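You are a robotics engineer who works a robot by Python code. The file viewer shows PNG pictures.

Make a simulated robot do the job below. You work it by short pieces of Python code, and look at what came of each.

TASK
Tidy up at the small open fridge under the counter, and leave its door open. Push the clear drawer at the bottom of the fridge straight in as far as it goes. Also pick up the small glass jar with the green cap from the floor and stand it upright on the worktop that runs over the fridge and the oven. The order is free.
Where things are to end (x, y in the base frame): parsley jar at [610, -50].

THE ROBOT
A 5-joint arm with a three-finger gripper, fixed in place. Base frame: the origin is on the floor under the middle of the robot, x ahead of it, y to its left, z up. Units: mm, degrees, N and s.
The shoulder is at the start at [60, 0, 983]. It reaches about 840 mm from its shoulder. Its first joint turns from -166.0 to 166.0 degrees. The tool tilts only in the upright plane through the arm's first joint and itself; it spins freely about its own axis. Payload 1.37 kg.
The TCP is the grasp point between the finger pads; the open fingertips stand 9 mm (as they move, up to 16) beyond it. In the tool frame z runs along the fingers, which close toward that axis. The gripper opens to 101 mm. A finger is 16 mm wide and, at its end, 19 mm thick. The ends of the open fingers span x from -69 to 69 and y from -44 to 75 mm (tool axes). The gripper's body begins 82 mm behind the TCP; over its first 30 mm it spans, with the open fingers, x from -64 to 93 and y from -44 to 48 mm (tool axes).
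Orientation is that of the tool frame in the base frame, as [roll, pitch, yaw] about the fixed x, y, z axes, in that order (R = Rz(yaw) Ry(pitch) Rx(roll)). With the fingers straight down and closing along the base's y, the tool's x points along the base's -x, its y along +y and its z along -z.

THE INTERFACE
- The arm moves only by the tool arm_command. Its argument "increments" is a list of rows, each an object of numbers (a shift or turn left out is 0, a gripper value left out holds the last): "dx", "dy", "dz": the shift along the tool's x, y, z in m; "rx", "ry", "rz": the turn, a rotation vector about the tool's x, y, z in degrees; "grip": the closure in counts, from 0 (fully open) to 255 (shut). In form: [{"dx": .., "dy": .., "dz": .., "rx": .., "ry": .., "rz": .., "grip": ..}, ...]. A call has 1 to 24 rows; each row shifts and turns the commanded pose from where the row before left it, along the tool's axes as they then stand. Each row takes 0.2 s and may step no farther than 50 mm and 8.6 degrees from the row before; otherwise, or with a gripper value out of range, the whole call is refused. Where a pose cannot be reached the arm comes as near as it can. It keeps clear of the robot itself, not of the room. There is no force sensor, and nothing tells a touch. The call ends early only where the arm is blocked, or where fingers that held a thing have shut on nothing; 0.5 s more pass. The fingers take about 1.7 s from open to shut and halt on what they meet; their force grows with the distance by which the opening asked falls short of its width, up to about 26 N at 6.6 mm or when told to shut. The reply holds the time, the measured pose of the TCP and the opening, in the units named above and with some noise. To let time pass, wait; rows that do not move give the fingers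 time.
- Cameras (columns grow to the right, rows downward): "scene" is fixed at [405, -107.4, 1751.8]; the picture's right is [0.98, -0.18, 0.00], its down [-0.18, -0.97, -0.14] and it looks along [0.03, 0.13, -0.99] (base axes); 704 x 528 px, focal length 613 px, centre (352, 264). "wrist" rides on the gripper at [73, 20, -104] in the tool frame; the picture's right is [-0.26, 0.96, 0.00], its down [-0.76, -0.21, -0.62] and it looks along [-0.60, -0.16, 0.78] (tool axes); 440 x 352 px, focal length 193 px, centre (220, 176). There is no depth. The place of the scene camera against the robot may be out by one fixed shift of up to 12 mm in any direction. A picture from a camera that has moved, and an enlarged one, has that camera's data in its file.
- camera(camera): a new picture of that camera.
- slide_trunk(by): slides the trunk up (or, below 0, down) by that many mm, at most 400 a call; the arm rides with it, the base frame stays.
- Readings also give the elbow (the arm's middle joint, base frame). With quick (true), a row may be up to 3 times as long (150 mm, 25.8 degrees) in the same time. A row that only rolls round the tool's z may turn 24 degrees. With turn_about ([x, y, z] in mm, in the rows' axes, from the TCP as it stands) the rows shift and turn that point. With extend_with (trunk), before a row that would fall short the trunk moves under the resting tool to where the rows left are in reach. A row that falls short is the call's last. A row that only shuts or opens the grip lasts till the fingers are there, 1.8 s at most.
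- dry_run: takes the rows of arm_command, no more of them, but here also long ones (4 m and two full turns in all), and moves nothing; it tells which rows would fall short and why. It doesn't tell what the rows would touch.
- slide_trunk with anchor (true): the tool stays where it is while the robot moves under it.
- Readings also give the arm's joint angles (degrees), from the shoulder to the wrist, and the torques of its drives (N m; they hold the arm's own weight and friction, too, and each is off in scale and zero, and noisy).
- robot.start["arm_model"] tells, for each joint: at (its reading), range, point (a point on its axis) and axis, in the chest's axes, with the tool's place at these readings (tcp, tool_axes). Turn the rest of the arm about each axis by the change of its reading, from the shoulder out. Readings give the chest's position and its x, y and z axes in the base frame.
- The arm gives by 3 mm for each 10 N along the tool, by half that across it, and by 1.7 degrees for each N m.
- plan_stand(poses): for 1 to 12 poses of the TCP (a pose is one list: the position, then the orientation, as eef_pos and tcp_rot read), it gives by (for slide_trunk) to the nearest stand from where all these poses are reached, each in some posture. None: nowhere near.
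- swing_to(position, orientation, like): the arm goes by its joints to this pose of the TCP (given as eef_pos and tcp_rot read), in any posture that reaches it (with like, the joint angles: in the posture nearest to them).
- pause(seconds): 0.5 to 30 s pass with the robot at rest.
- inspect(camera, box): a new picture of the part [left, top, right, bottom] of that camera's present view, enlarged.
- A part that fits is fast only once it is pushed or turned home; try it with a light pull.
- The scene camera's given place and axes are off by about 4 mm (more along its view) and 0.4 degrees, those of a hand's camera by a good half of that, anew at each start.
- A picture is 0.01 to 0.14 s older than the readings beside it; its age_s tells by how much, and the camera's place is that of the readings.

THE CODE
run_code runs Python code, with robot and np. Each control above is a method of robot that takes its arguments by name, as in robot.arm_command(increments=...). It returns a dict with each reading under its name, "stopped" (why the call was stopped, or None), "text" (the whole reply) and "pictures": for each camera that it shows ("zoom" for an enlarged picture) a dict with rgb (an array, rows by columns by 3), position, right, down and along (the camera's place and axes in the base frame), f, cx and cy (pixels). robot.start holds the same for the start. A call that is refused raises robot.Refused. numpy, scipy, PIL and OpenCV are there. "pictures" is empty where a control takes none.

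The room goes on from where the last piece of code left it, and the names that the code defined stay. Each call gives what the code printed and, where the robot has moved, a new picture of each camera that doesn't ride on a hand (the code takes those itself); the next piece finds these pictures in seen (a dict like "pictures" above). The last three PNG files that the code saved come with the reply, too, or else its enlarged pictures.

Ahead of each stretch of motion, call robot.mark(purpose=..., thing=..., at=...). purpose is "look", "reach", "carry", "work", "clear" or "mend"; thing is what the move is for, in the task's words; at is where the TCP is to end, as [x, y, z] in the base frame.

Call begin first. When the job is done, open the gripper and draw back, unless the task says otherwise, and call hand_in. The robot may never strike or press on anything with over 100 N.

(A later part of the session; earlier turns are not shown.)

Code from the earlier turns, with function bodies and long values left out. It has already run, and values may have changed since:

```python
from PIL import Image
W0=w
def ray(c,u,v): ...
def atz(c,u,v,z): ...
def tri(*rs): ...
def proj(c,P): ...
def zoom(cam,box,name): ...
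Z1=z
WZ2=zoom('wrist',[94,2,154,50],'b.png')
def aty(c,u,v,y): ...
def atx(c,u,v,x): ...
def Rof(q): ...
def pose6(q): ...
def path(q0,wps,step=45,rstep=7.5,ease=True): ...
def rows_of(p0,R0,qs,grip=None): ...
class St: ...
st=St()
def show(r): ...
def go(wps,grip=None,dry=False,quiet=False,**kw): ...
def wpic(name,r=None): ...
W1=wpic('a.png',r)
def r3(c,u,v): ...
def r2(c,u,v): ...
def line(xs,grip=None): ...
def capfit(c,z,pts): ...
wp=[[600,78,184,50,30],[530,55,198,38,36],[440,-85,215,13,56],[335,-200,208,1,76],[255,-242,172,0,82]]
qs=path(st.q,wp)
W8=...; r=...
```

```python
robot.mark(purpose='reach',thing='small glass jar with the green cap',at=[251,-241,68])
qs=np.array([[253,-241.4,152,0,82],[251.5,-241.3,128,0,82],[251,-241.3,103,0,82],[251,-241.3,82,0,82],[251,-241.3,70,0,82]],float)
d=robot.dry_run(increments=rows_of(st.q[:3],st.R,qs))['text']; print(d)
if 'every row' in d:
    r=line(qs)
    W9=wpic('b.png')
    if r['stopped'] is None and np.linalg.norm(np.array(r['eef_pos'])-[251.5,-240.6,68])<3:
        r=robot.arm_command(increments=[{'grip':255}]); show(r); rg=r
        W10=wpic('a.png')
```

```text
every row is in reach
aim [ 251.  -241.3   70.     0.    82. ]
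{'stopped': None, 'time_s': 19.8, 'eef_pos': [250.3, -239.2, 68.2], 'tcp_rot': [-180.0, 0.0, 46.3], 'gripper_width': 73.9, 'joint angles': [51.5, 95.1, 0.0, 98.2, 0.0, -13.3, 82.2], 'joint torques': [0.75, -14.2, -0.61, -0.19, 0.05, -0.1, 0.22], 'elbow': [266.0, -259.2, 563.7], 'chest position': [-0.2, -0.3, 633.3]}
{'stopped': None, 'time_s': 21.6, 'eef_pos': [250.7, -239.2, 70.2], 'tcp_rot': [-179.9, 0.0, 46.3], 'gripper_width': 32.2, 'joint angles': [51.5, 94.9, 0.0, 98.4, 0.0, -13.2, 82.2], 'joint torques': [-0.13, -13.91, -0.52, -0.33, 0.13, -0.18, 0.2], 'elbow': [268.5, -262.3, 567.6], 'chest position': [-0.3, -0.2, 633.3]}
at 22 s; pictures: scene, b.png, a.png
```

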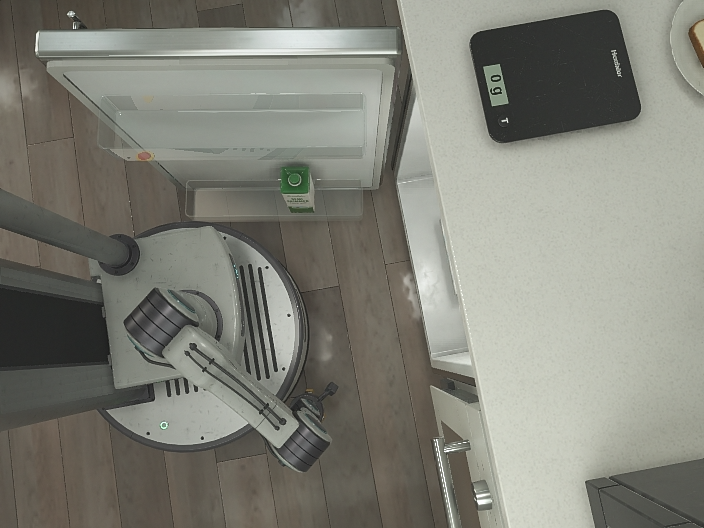

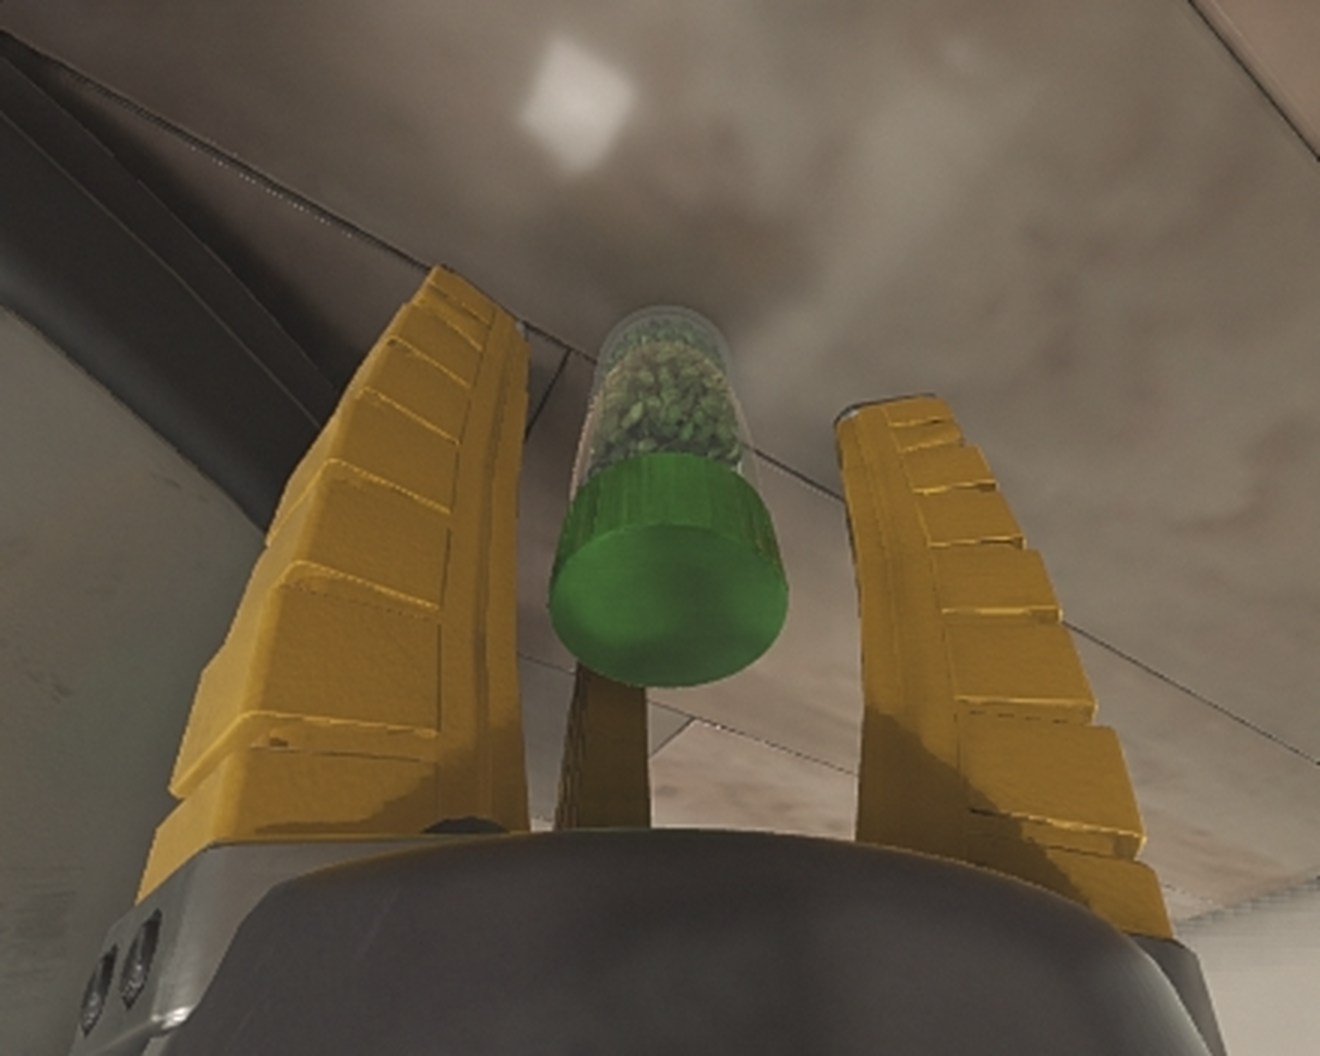

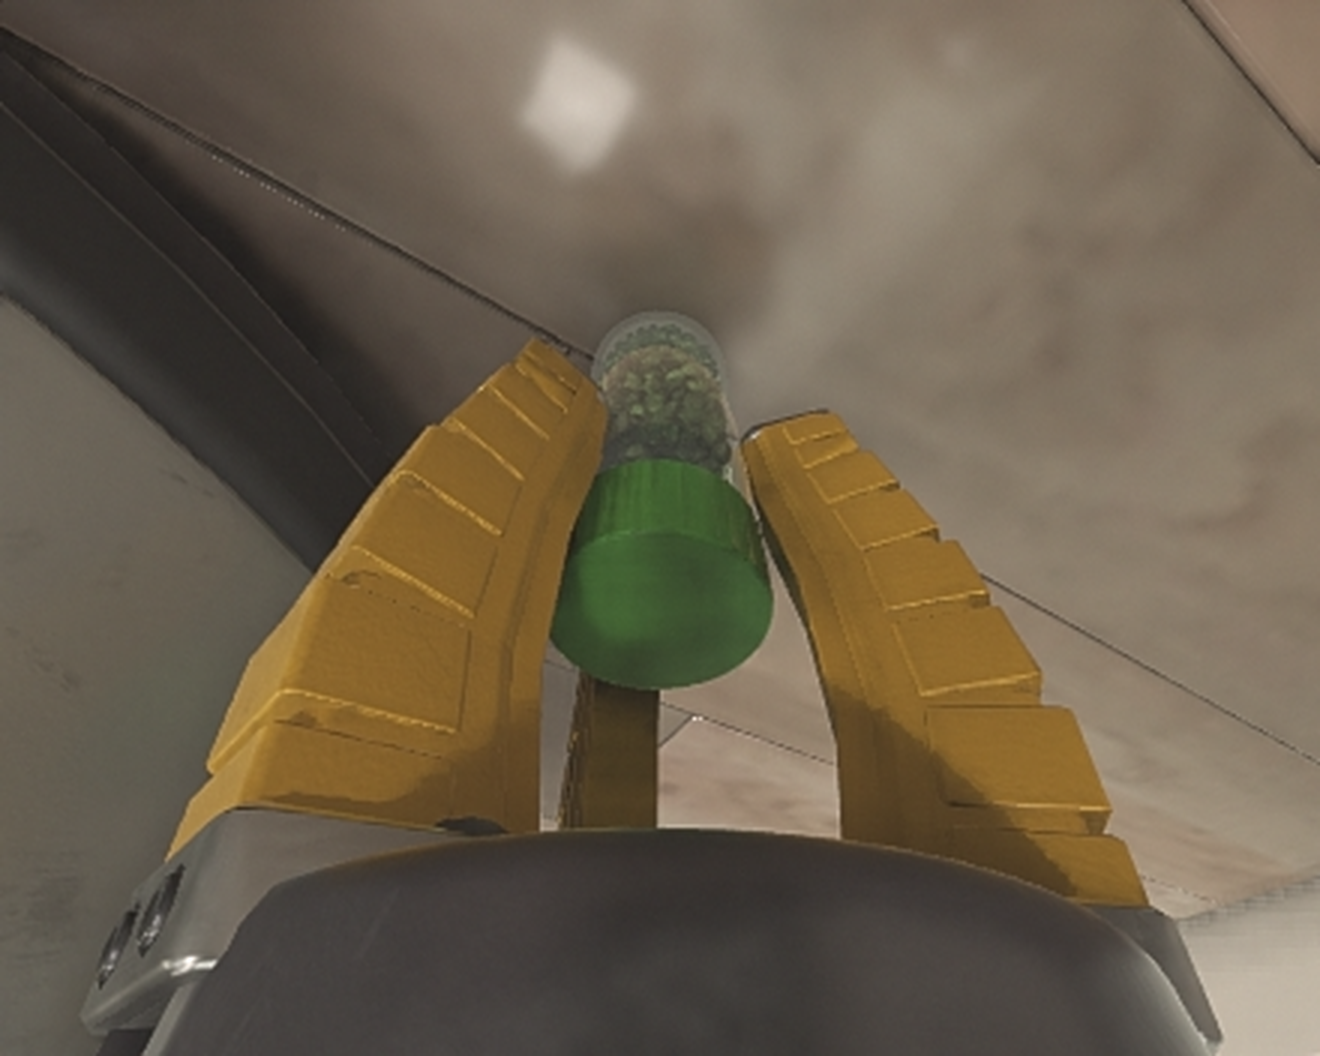

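```python
Image.fromarray(W0['rgb']).crop((150,95,370,175)).resize((1320,480),Image.LANCZOS).save('a.png')
Image.fromarray(W1['rgb']).crop((360,180,440,352)).resize((480,1032),Image.LANCZOS).save('b.png')
print(W0['position'],W1['position'])
SZ13=zoom('scene',[380,0,704,330],'c.png')
```

```text
[ 365.9  213.3 1269.1] [321.6 106.  877. ]
c.png (528, 704, 3) 980.1 140.8 422.4
at 22 s; pictures: a.png, b.png, c.png
```

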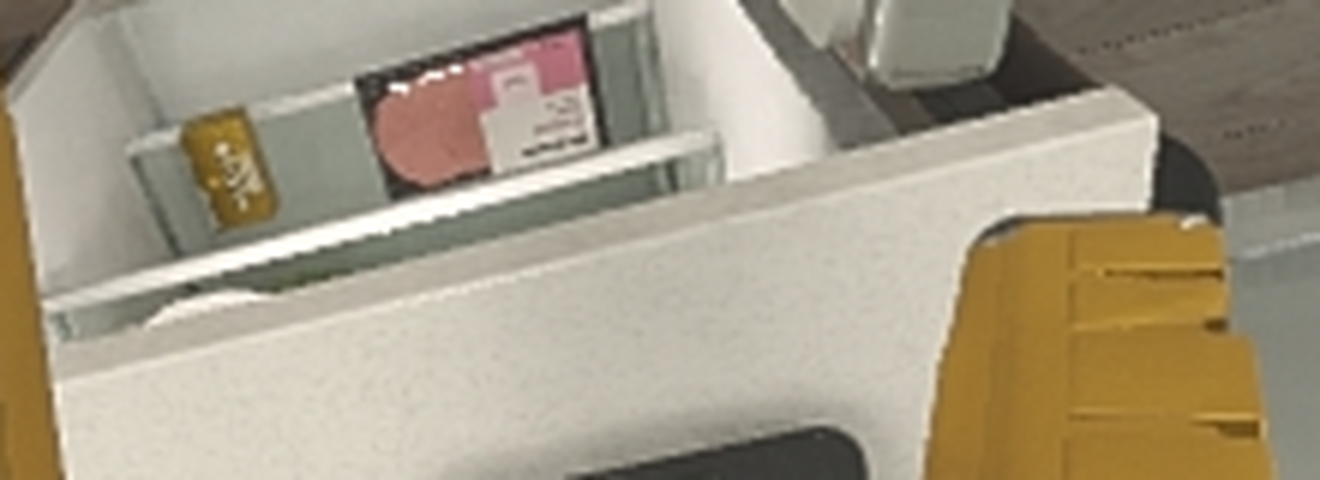

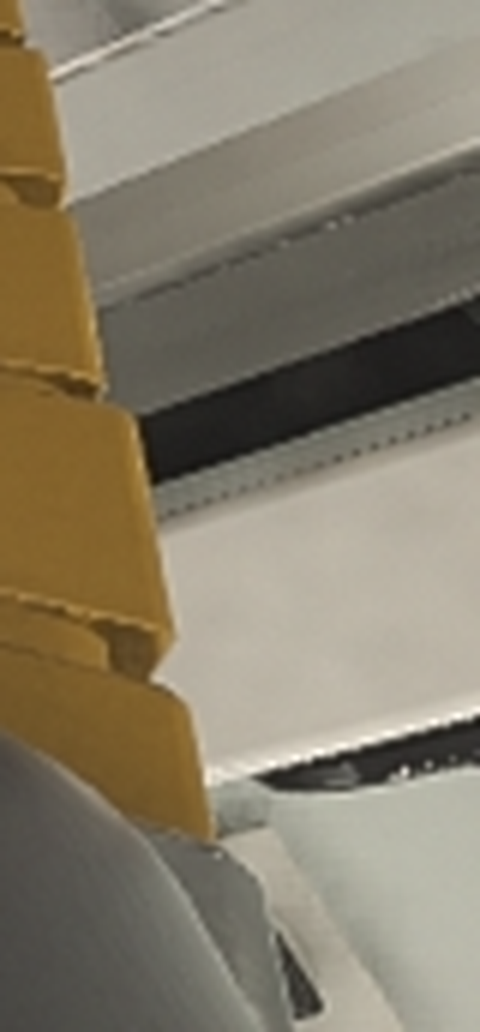

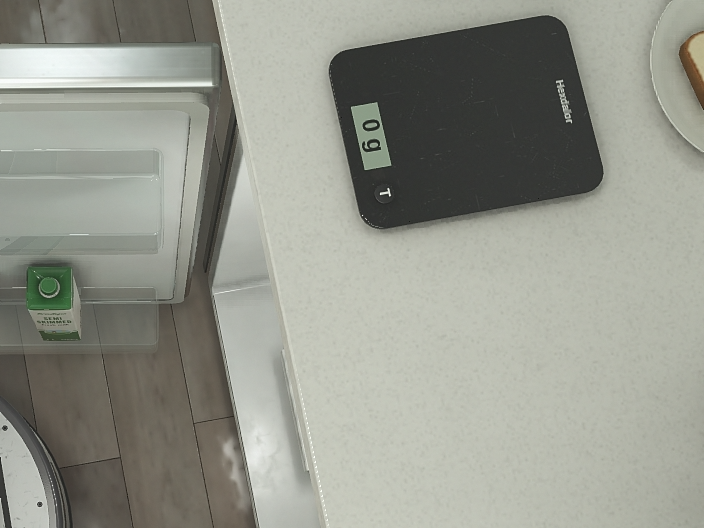

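```python
def plane(c,a,b):
    p,d1=ray(c,*a);_,d2=ray(c,*b);n=np.cross(d1,d2);return p,n/np.linalg.norm(n)
def hit(rr,pl): p,d=rr; return (p+d*((pl[0]-p)@pl[1])/(d@pl[1])).round(1)
f0=lambda u,v:(150+u/6,95+v/6); f1=lambda u,v:(360+u/6,180+v/6)
top=plane(W0,f0(60,384),f0(1157,118)); bot=plane(W0,f0(55,345),f0(1115,87))
print('top',[hit(ray(W1,*f1(*p)),top) for p in [(210,786),(300,764),(478,715)]])
print('bot',[hit(ray(W1,*f1(*p)),bot) for p in [(165,520),(478,420)]])
wp=[[256,-245,150,0,82],[300,-245,330,0,82],[385,-165,510,0,82],[425,-100,600,0,82]]
go(wp,dry=True,step=42)
for q in path(st.q,wp,step=42): print(q.round(),round(float(np.hypot(q[0],q[1]))))
```

```text
top [array([557.5, 120.4, 912.2]), array([557.4, 131.2, 912.3]), array([557.6, 151.9, 912. ])]
bot [array([557. , 135.2, 882.7]), array([557.1, 174.4, 882.8])]
16 every row is in reach
[ 252. -243.   90.    0.   82.] 349
[ 254. -245.  130.    0.   82.] 353
[ 258. -245.  170.    0.   82.] 356
[ 266. -245.  210.    0.   82.] 361
[ 275. -245.  249.    0.   82.] 368
[ 287. -245.  288.    0.   82.] 377
[ 299. -245.  326.    0.   82.] 386
[ 313. -241.  364.    0.   82.] 395
[ 329. -229.  399.    0.   82.] 400
[ 345. -212.  432.    0.   82.] 405
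[ 362. -193.  463.    0.   82.] 410
[ 378. -174.  495.    0.   82.] 416
[ 393. -155.  527.    0.   82.] 422
[ 407. -133.  558.    0.   82.] 428
[ 420. -110.  588.    0.   82.] 434
[ 425. -100.  600.    0.   82.] 437
at 22 s; pictures: scene
```

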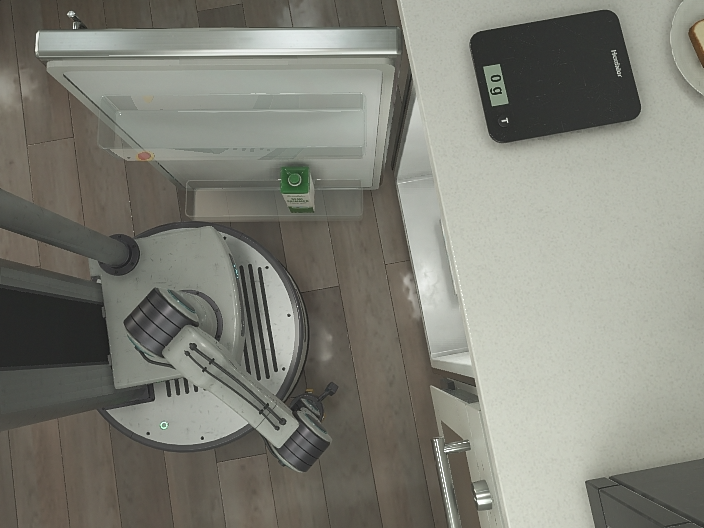

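```python
wp=[[256,-245,150,0,82],[300,-245,330,0,82],[385,-165,520,0,82],[425,-100,620,0,82]]
go(wp+[[610,-50,615,0,82],[610,-50,578,0,82]],dry=True,step=45)
go(wp+[[620,-50,620,0,82]],dry=True,step=45)
```

```text
20 every row is in reach
20 every row is in reach
at 22 s; pictures: scene
```

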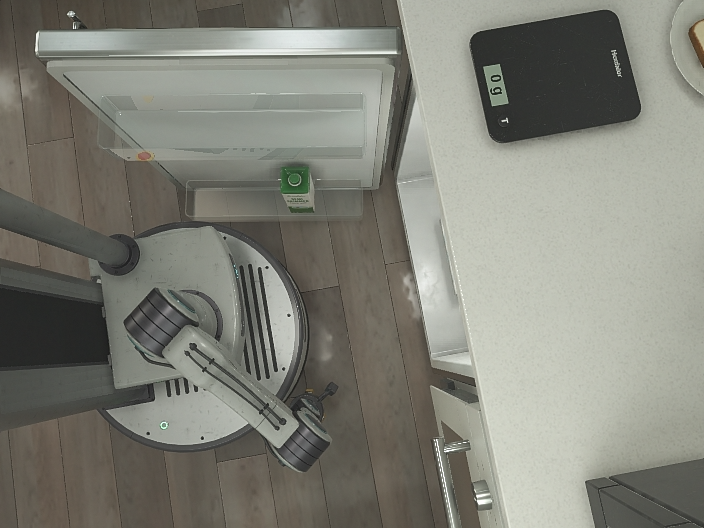

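```python
robot.mark(purpose='carry',thing='small glass jar with the green cap',at=[610,-50,982])
def capc(c):
    im=c['rgb'].astype(int); m=(im[...,1]>im[...,0]*1.45)&(im[...,1]>im[...,2]*1.6)&(im[...,1]>35)
    m[:140]=0;m[250:]=0;m[:,:170]=0;m[:,275:]=0
    v,u=np.nonzero(m); return np.array([u.mean(),v.mean(),len(u)]) if len(u) else np.zeros(3)
r=robot.slide_trunk(by=100); show(r)
W11=wpic('b.png'); print(capc(W10),capc(W11))
st.q[2]+=100
if r['stopped'] is None and r['gripper_width']>28 and np.linalg.norm((capc(W10)-capc(W11))[:2])<5:
    wp=[[292,-243,320,0,82],[380,-165,515,0,82],[425,-100,625,0,82]]
    go(wp,dry=True,step=42)
    r=go(wp,step=42)
    W12=wpic('b.png'); print(capc(W12))
    if r['stopped'] is None and r['gripper_width']>28 and np.linalg.norm(np.array(r['eef_pos'])-st.q[:3])<8 and np.linalg.norm((capc(W10)-capc(W12))[:2])<5:
        r=robot.slide_trunk(by=400); show(r); st.q[2]+=400
        W13=wpic('a.png'); print(capc(W13))
```

```text
{'stopped': None, 'time_s': 23.4, 'eef_pos': [250.4, -240.4, 168.2], 'tcp_rot': [-179.9, 0.0, 46.3], 'gripper_width': 31.6, 'joint angles': [51.5, 95.2, 0.0, 98.0, 0.0, -13.1, 82.2], 'joint torques': [-0.06, -14.76, -0.31, 0.1, 0.05, -0.1, 0.23], 'elbow': [267.0, -259.7, 666.7], 'chest position': [0.5, -0.3, 733.5]}
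[210.4516129  181.29493088 868.        ] [ 213.25361819  186.1199173  1451.        ]
at 23 s; pictures: scene, b.png
```

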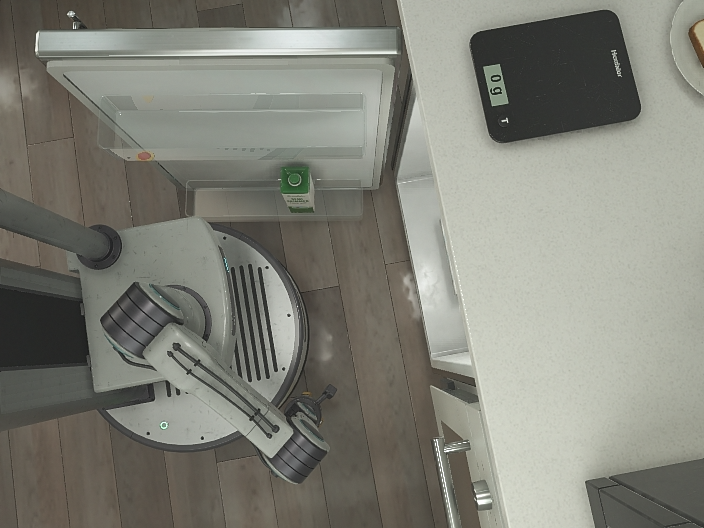

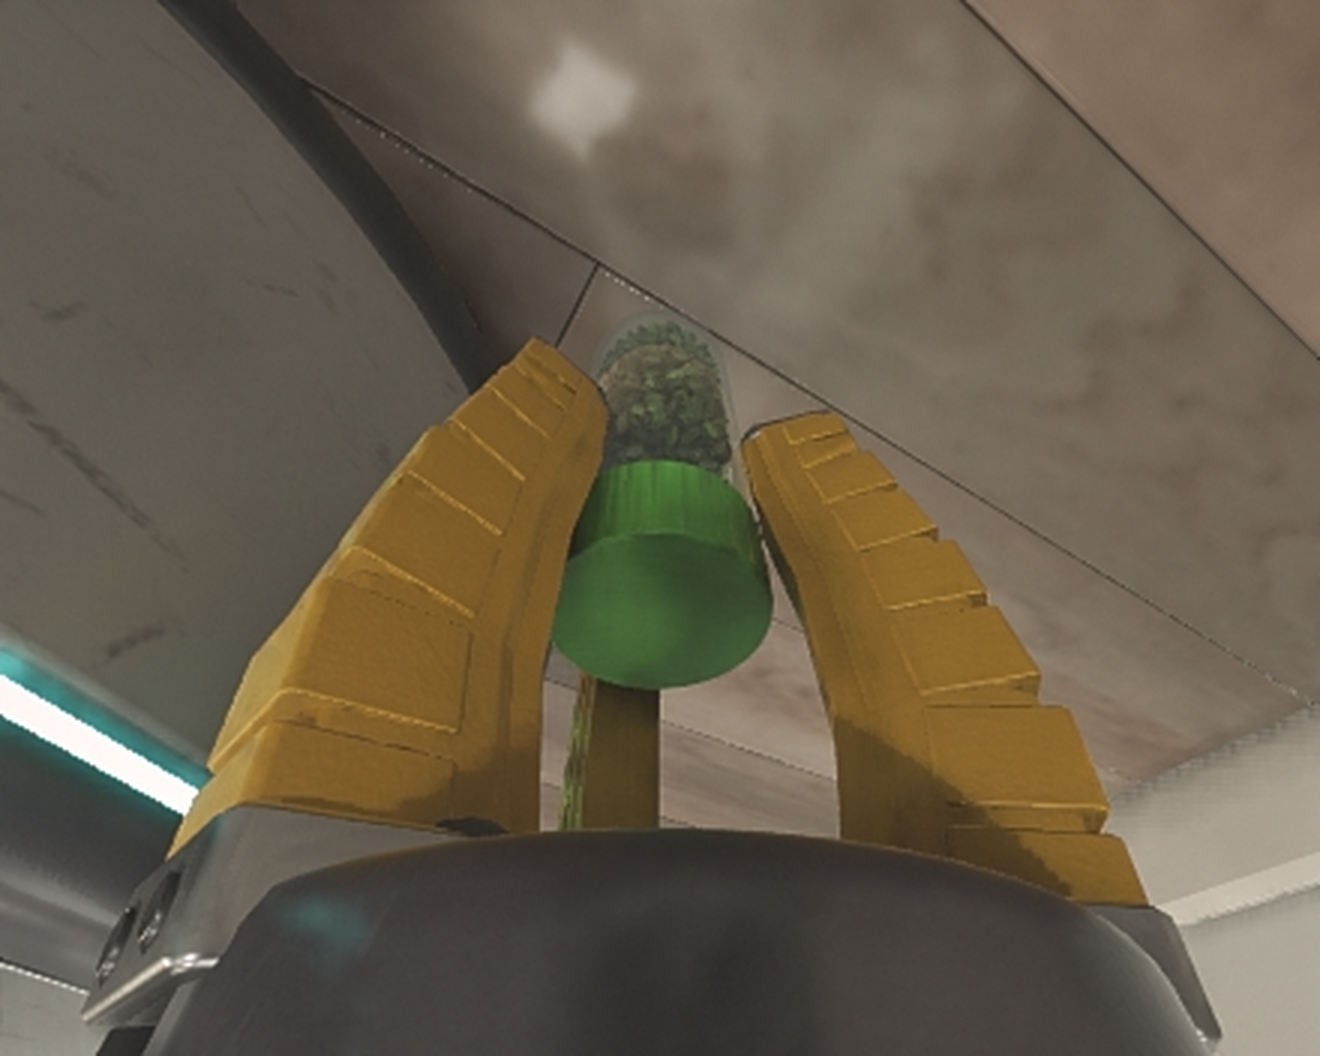

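```python
robot.mark(purpose='carry',thing='small glass jar with the green cap',at=[610,-50,982])
wp=[[292,-243,320,0,82],[380,-165,515,0,82],[425,-100,625,0,82]]
d=robot.dry_run(increments=rows_of(st.q[:3],st.R,path(st.q,wp,step=42)))['text']; print(d)
if 'every row' in d:
    r=go(wp,step=42)
    W12=wpic('b.png')
    if r['stopped'] is None and r['gripper_width']>28 and np.linalg.norm(np.array(r['eef_pos'])-st.q[:3])<8:
        r=robot.slide_trunk(by=400); show(r); st.q[2]+=400
        W13=wpic('a.png')
```

```text
every row is in reach
14 rows, aim [ 425.  -100.   625.   180.     0.    82.6]
time_s: 26.7
eef_pos: [423.6, -99.0, 624.4]
tcp_rot: [179.9, 0.0, 82.4]
gripper_width: 31.6
joint angles: [15.3, 24.3, 0.0, 112.3, 0.0, 43.3, 82.2]
joint torques: [-0.02, -11.82, -0.07, -4.89, 0.05, -0.17, 0.16]
elbow: [225.2, -44.6, 1025.6]
joints allow a turn about the tool's z of: [90.0, -250.0]
trunk travel left (down, up): [-132.0, 458.0]
chest position: [0.6, 0.2, 733.5]
chest axes: [[1.0, 0.0, 0.0001], [0.0, 1.0, -0.0004], [-0.0001, 0.0004, 1.0]]
{'stopped': None, 'time_s': 31.9, 'eef_pos': [425.7, -100.0, 1023.9], 'tcp_rot': [180.0, 0.0, 82.4], 'gripper_width': 31.6, 'joint angles': [15.2, 24.5, 0.0, 112.2, 0.0, 43.2, 82.3], 'joint torques': [-0.54, -11.25, -0.34, -4.9, 0.08, -0.16, 0.27], 'elbow': [225.4, -45.2, 1426.7], 'chest position': [0.2, 0.0, 1133.5]}
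at 32 s; pictures: scene, b.png, a.png
```

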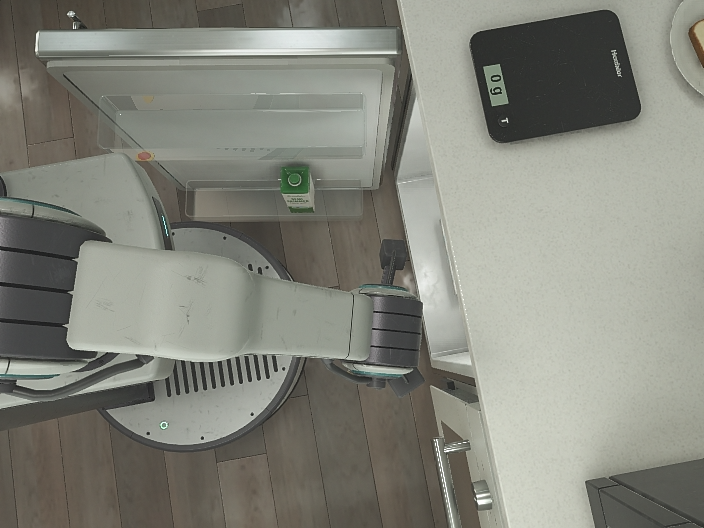

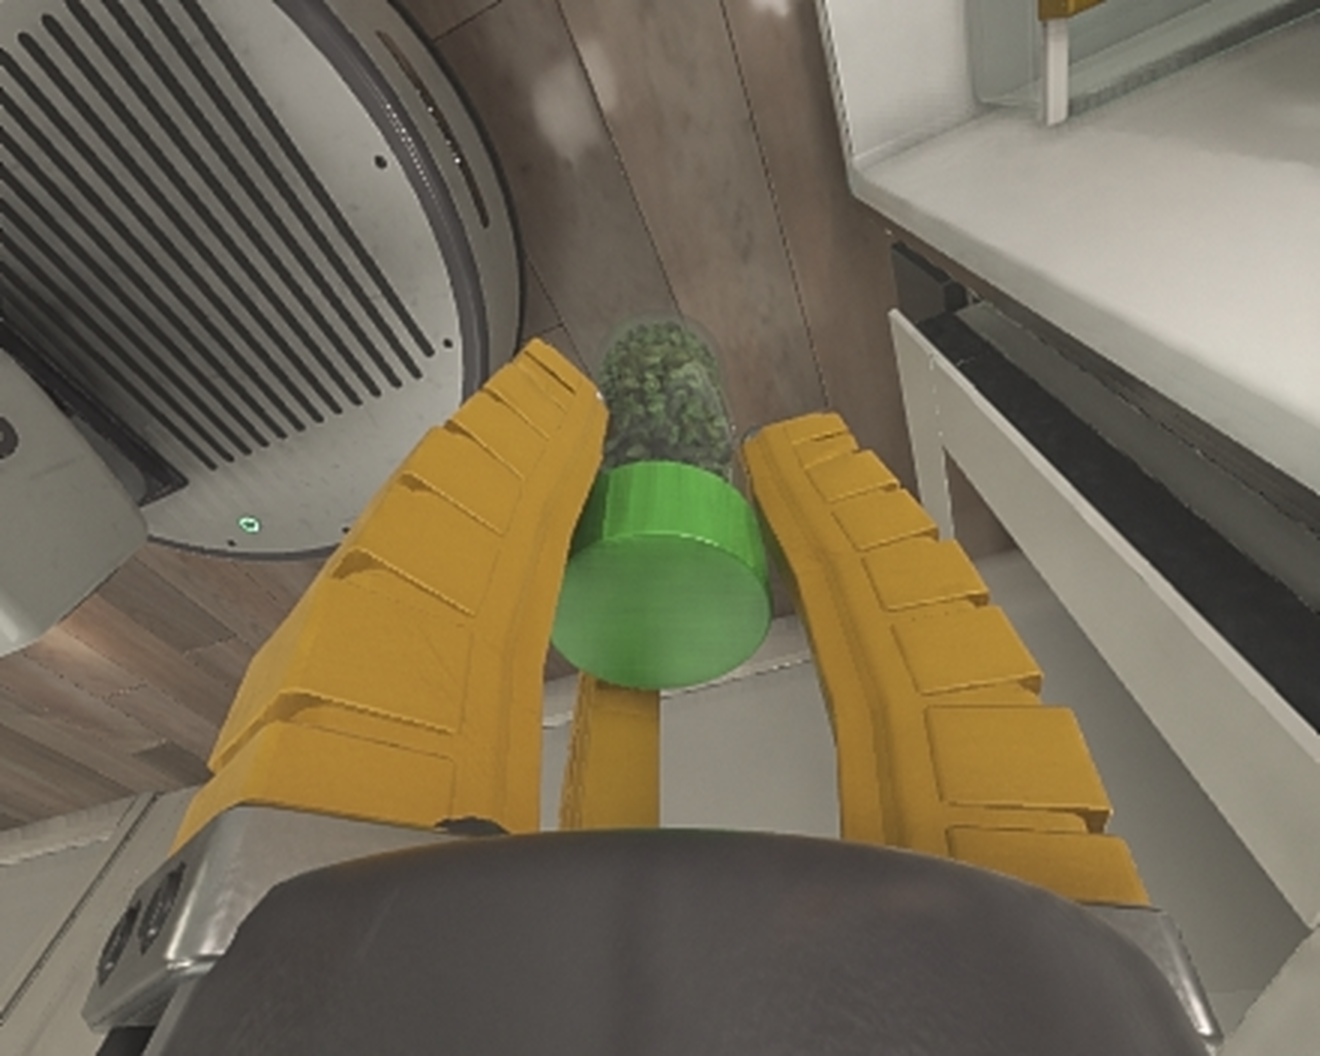

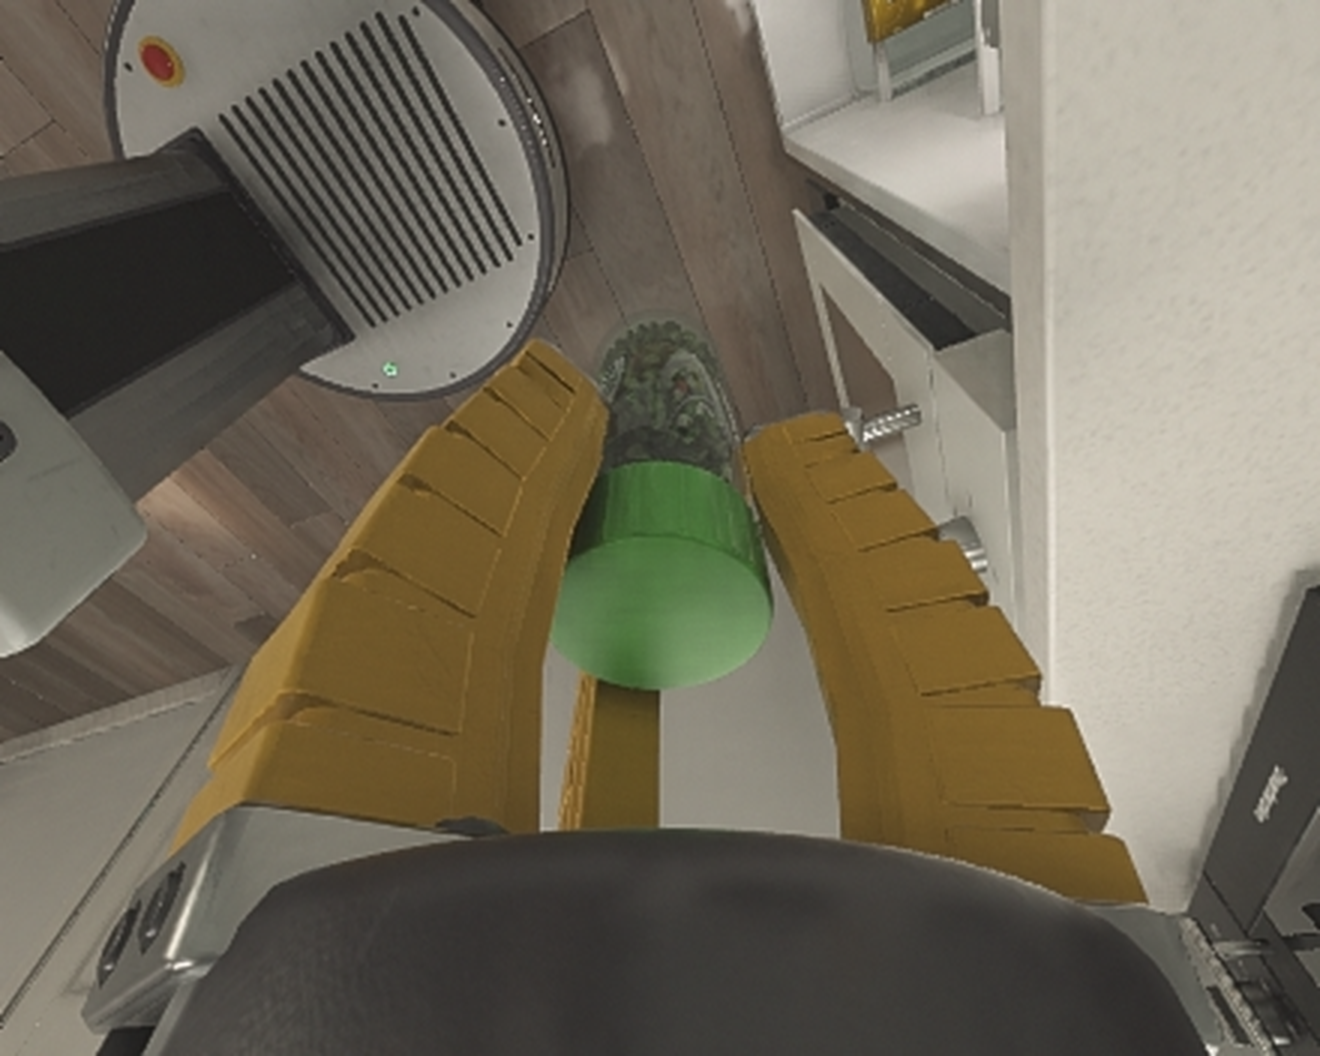

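```python
print('edge check',atz(W13,1049/3,0,912).round(1),atz(W13,1051/3,200,912).round(1))
WZ13=zoom('wrist',[300,0,440,112],'c.png')
wp=[[530,-71,1022,0,82],[596,-53.5,1013,0,82],[610,-50,996,0,82]]
d=robot.dry_run(increments=rows_of(st.q[:3],st.R,path(st.q,wp,step=32)))['text']; print(d)
if 'every row' in d:
    r=go(wp,step=32)
    W14=wpic('a.png')
    WZ14=zoom('wrist',[100,0,240,112],'b.png')
    for n in 'bc': Image.open(n+'.png').resize((880,704),Image.LANCZOS).save(n+'.png')
```

```text
edge check [557.9 -59.2 912. ] [ 558.2 -315.8  912. ]
c.png (352, 440, 3) 606.3 -251.4 553.1
every row is in reach
8 rows, aim [610.  -50.  996.  180.    0.   92.8]
time_s: 34.3
eef_pos: [609.7, -49.6, 995.6]
tcp_rot: [-179.8, 0.1, 92.7]
gripper_width: 31.6
joint angles: [5.2, 54.7, 0.0, 58.0, 0.0, 67.5, 82.1]
joint torques: [-0.61, -19.03, -0.23, -6.0, 0.07, -0.06, 0.19]
elbow: [353.4, -24.8, 1297.2]
joints allow a turn about the tool's z of: [90.0, -250.0]
trunk travel left (down, up): [-532.0, 58.0]
chest position: [0.6, -0.6, 1132.8]
chest axes: [[1.0, 0.0, -0.0005], [0.0, 1.0, -0.0005], [0.0005, 0.0005, 1.0]]
b.png (352, 440, 3) 606.3 377.1 553.1
at 34 s; pictures: scene, a.png, b.png, c.png
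```

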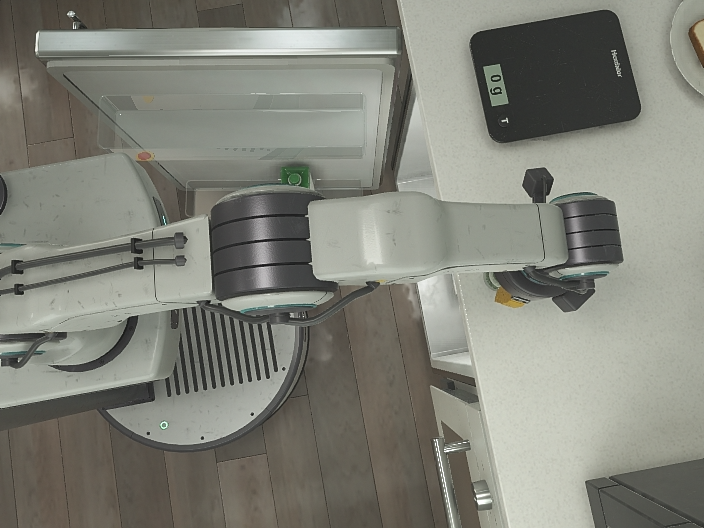

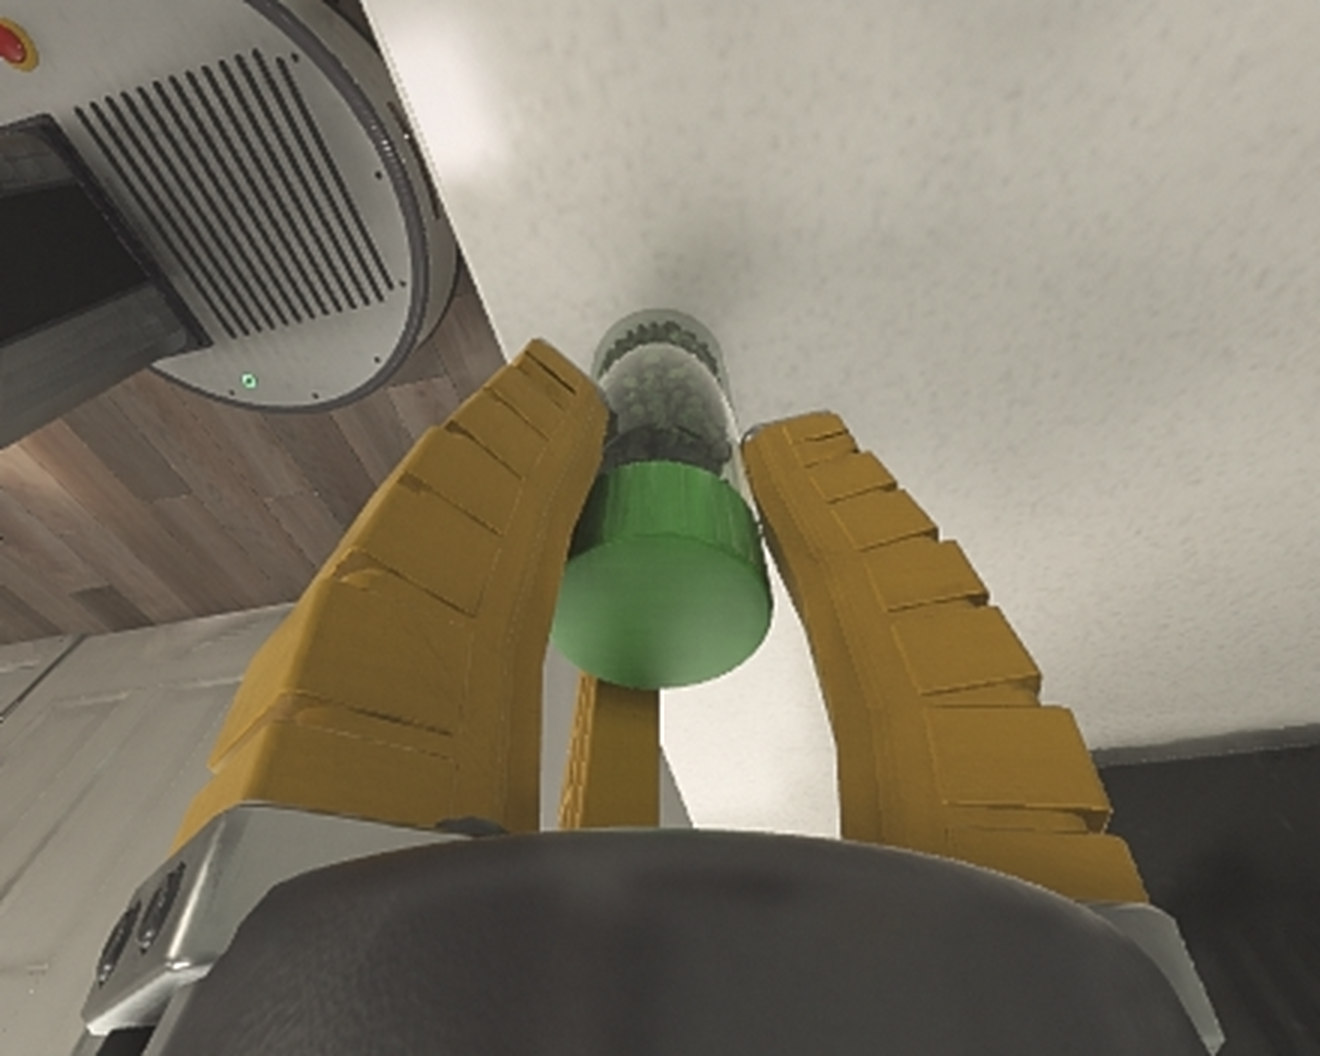

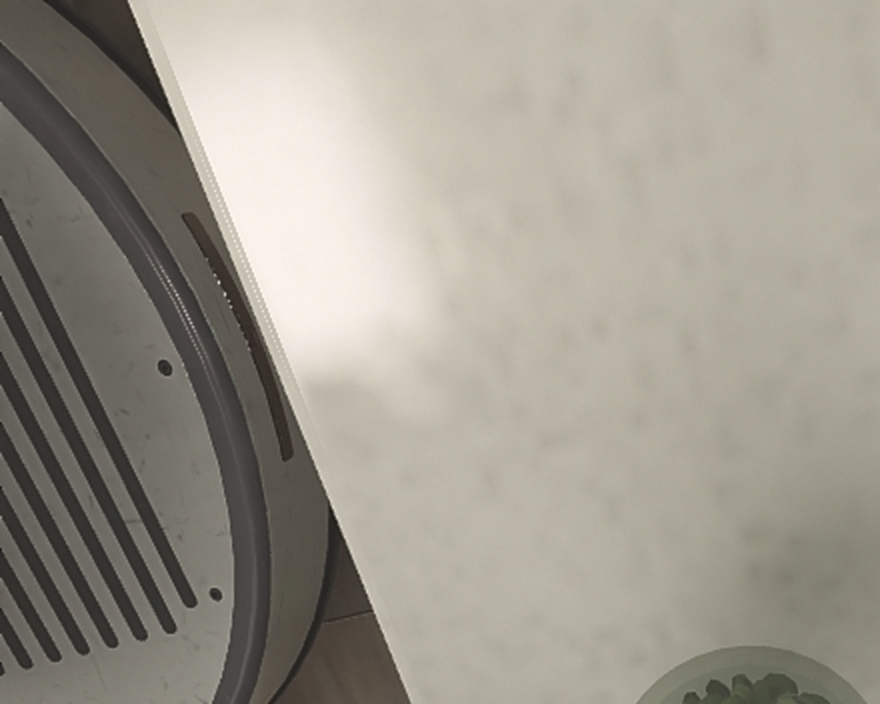

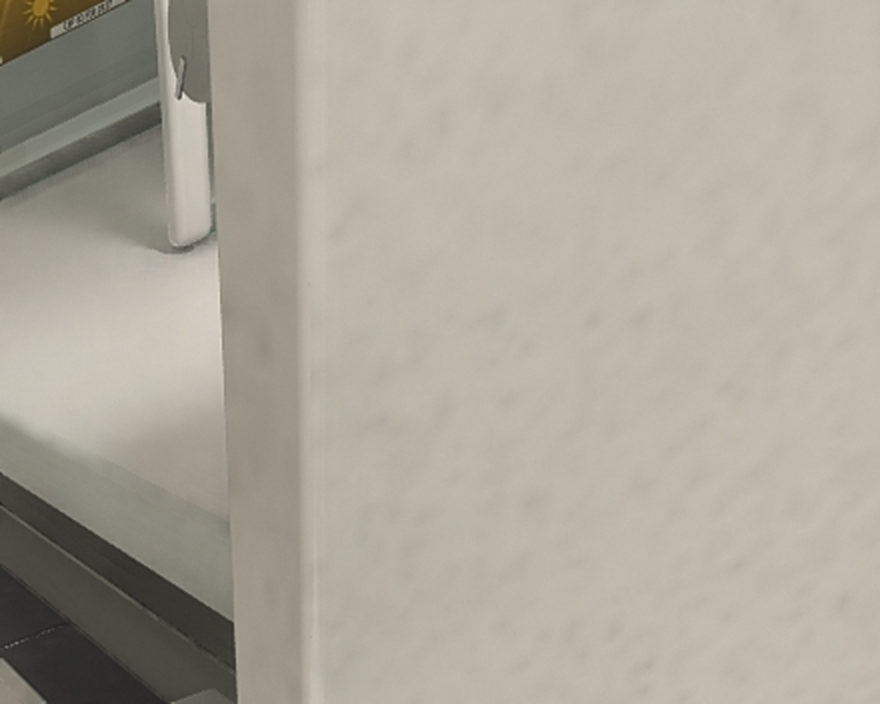

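```python
pl=plane(WZ13,(323/2,0),(323/2,350))
H=[hit(r2(WZ14,*p),pl) for p in [(142,0),(262,300),(423,704)]]; print(H)
h=np.mean([p[2] for p in H]); print(h)
if 908<h<916:
    r=line([[610.3,-50.3,z_,0,82] for z_ in (991,986,982.5,980)])
    W15=wpic('a.png')
```

```text
[array([558.5,  50.9, 912.8]), array([558.6,  21.6, 912.8]), array([558.6, -32.2, 913. ])]
912.8666666666667
aim [610.3 -50.3 980.    0.   82. ]
{'stopped': None, 'time_s': 35.4, 'eef_pos': [609.3, -51.0, 980.4], 'tcp_rot': [-179.8, 0.1, 92.7], 'gripper_width': 31.6, 'joint angles': [5.4, 55.8, 0.0, 59.0, 0.0, 65.4, 81.9], 'joint torques': [-0.12, -17.93, -0.56, -5.03, 0.12, -0.2, 0.23], 'elbow': [355.3, -29.5, 1293.6], 'chest position': [0.5, -0.5, 1132.9]}
at 35 s; pictures: scene, a.png
```

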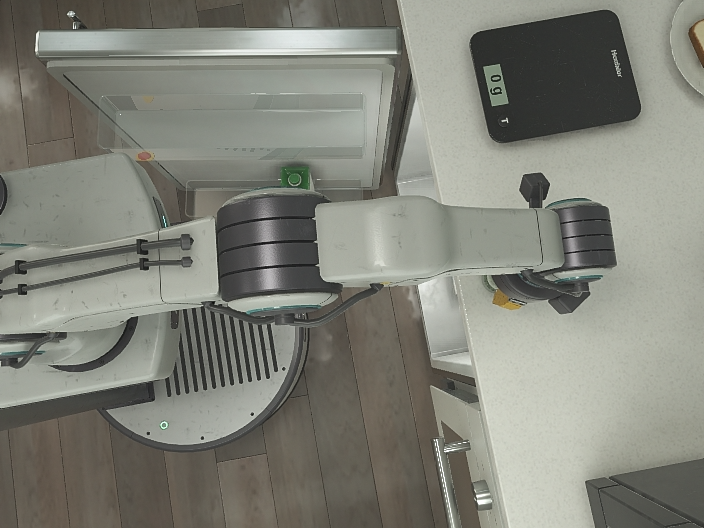

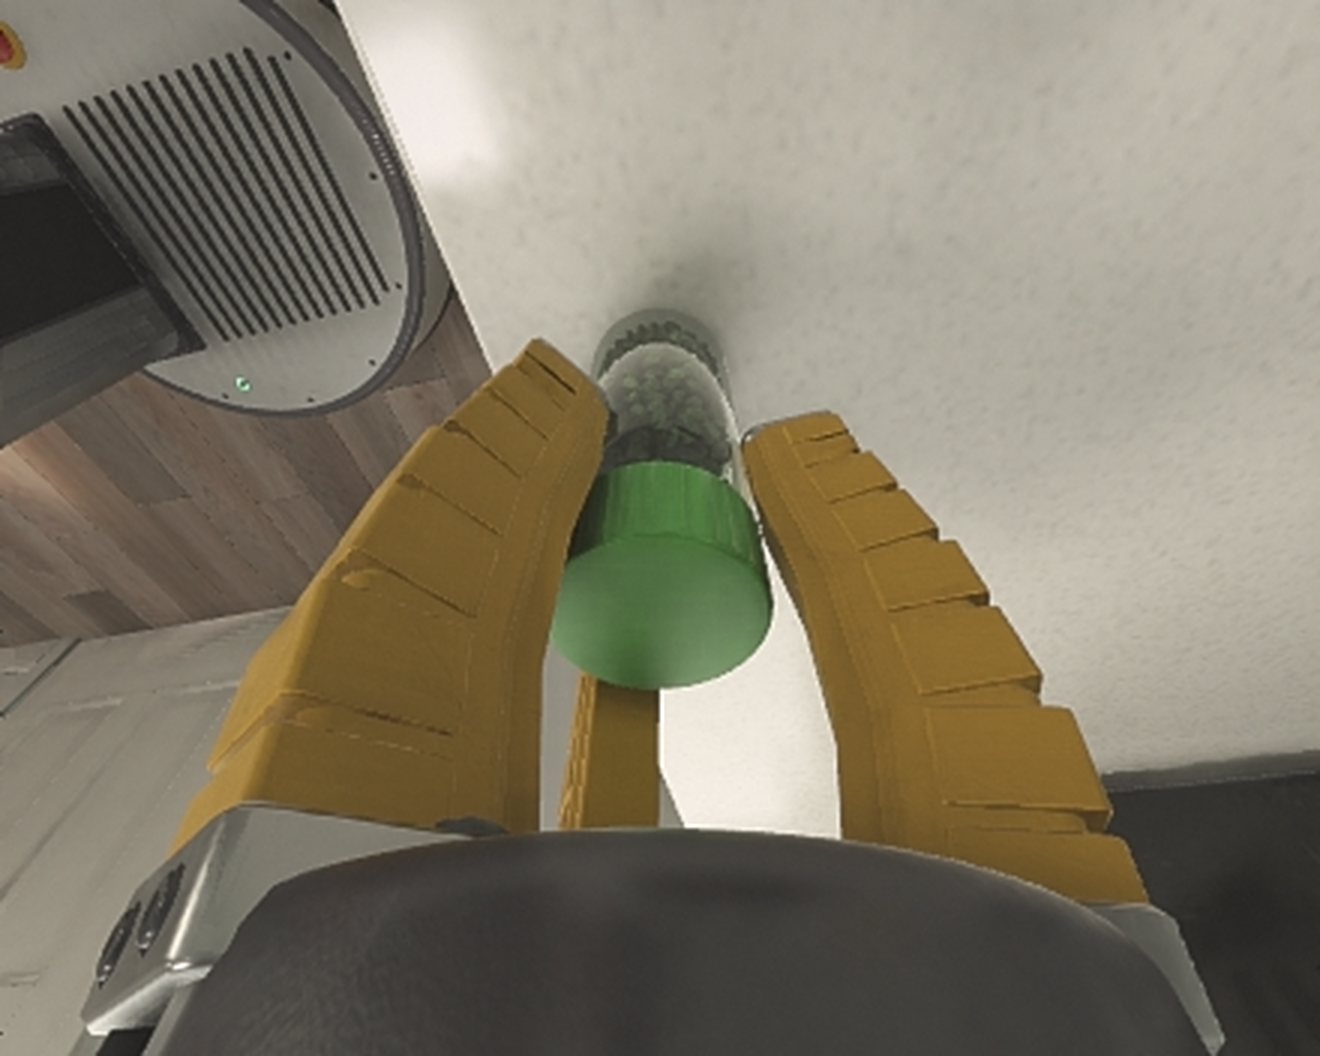

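```python
r=line([[610.3,-50.3,977.8,0,82]])
```

```text
aim [610.3 -50.3 977.8   0.   82. ]
{'stopped': None, 'time_s': 35.7, 'eef_pos': [609.4, -50.7, 980.2], 'tcp_rot': [-179.8, 0.1, 92.7], 'gripper_width': 31.9, 'joint angles': [5.3, 55.9, 0.0, 58.8, 0.0, 65.4, 82.0], 'joint torques': [-0.9, -15.99, -0.53, -5.1, 0.01, -0.41, 0.21], 'elbow': [360.0, -27.9, 1292.8], 'chest position': [0.1, -0.6, 1132.9]}
at 36 s; pictures: scene
```

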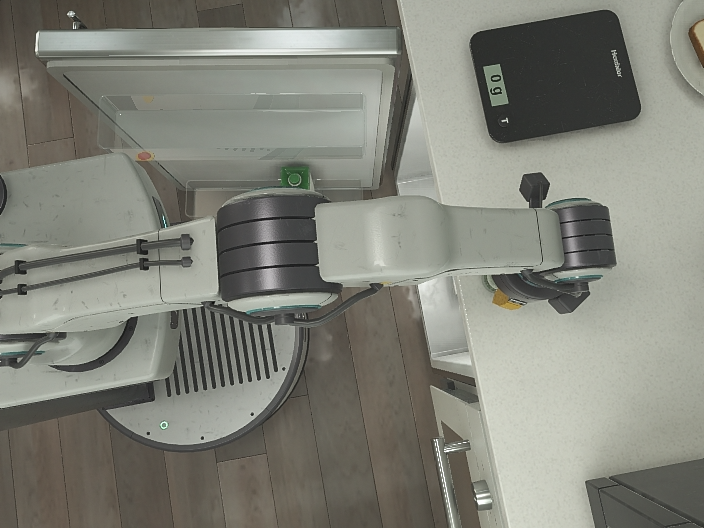

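```python
robot.mark(purpose='clear',thing='small glass jar with the green cap',at=[485,-105,1115])
r=robot.arm_command(increments=[{'grip':0}]); show(r)
W16=wpic('b.png')
wp=[[610,-50.3,1045,0,82],[575,-65,1095,0,82],[485,-105,1115,0,82]]
d=robot.dry_run(increments=rows_of(st.q[:3],st.R,path(st.q,wp,step=36)))['text']; print(d)
if r['gripper_width']>85 and 'every row' in d:
    r=go(wp,step=36)
    W17=wpic('a.png')
    SZ14=zoom('scene',[390,205,550,325],'c.png')
```

```text
{'stopped': None, 'time_s': 37.1, 'eef_pos': [610.3, -50.5, 976.2], 'tcp_rot': [179.9, -0.1, 92.7], 'gripper_width': 98.3, 'joint angles': [5.3, 55.7, 0.0, 59.9, 0.0, 64.3, 82.0], 'joint torques': [-0.39, -18.66, -0.4, -5.9, 0.08, -0.03, 0.22], 'elbow': [359.3, -29.1, 1292.6], 'chest position': [0.5, -0.6, 1132.8]}
every row is in reach
8 rows, aim [ 485.  -105.  1115.   180.     0.    84.1]
time_s: 40.0
eef_pos: [483.6, -104.6, 1113.9]
tcp_rot: [-179.9, 0.0, 83.9]
gripper_width: 98.3
joint angles: [13.9, 26.4, 0.0, 86.8, 0.0, 66.9, 82.0]
joint torques: [-0.66, -13.06, -0.43, -5.54, 0.08, -0.15, 0.3]
elbow: [235.3, -44.8, 1420.1]
joints allow a turn about the tool's z of: [90.0, -250.0]
trunk travel left (down, up): [-532.0, 58.0]
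chest position: [-0.2, -0.3, 1132.9]
chest axes: [[1.0, 0.0, 0.0], [0.0, 1.0, -0.0004], [0.0, 0.0004, 1.0]]
c.png (528, 704, 3) 2695.3 -167.2 259.6
at 40 s; pictures: scene, b.png, a.png, c.png
```

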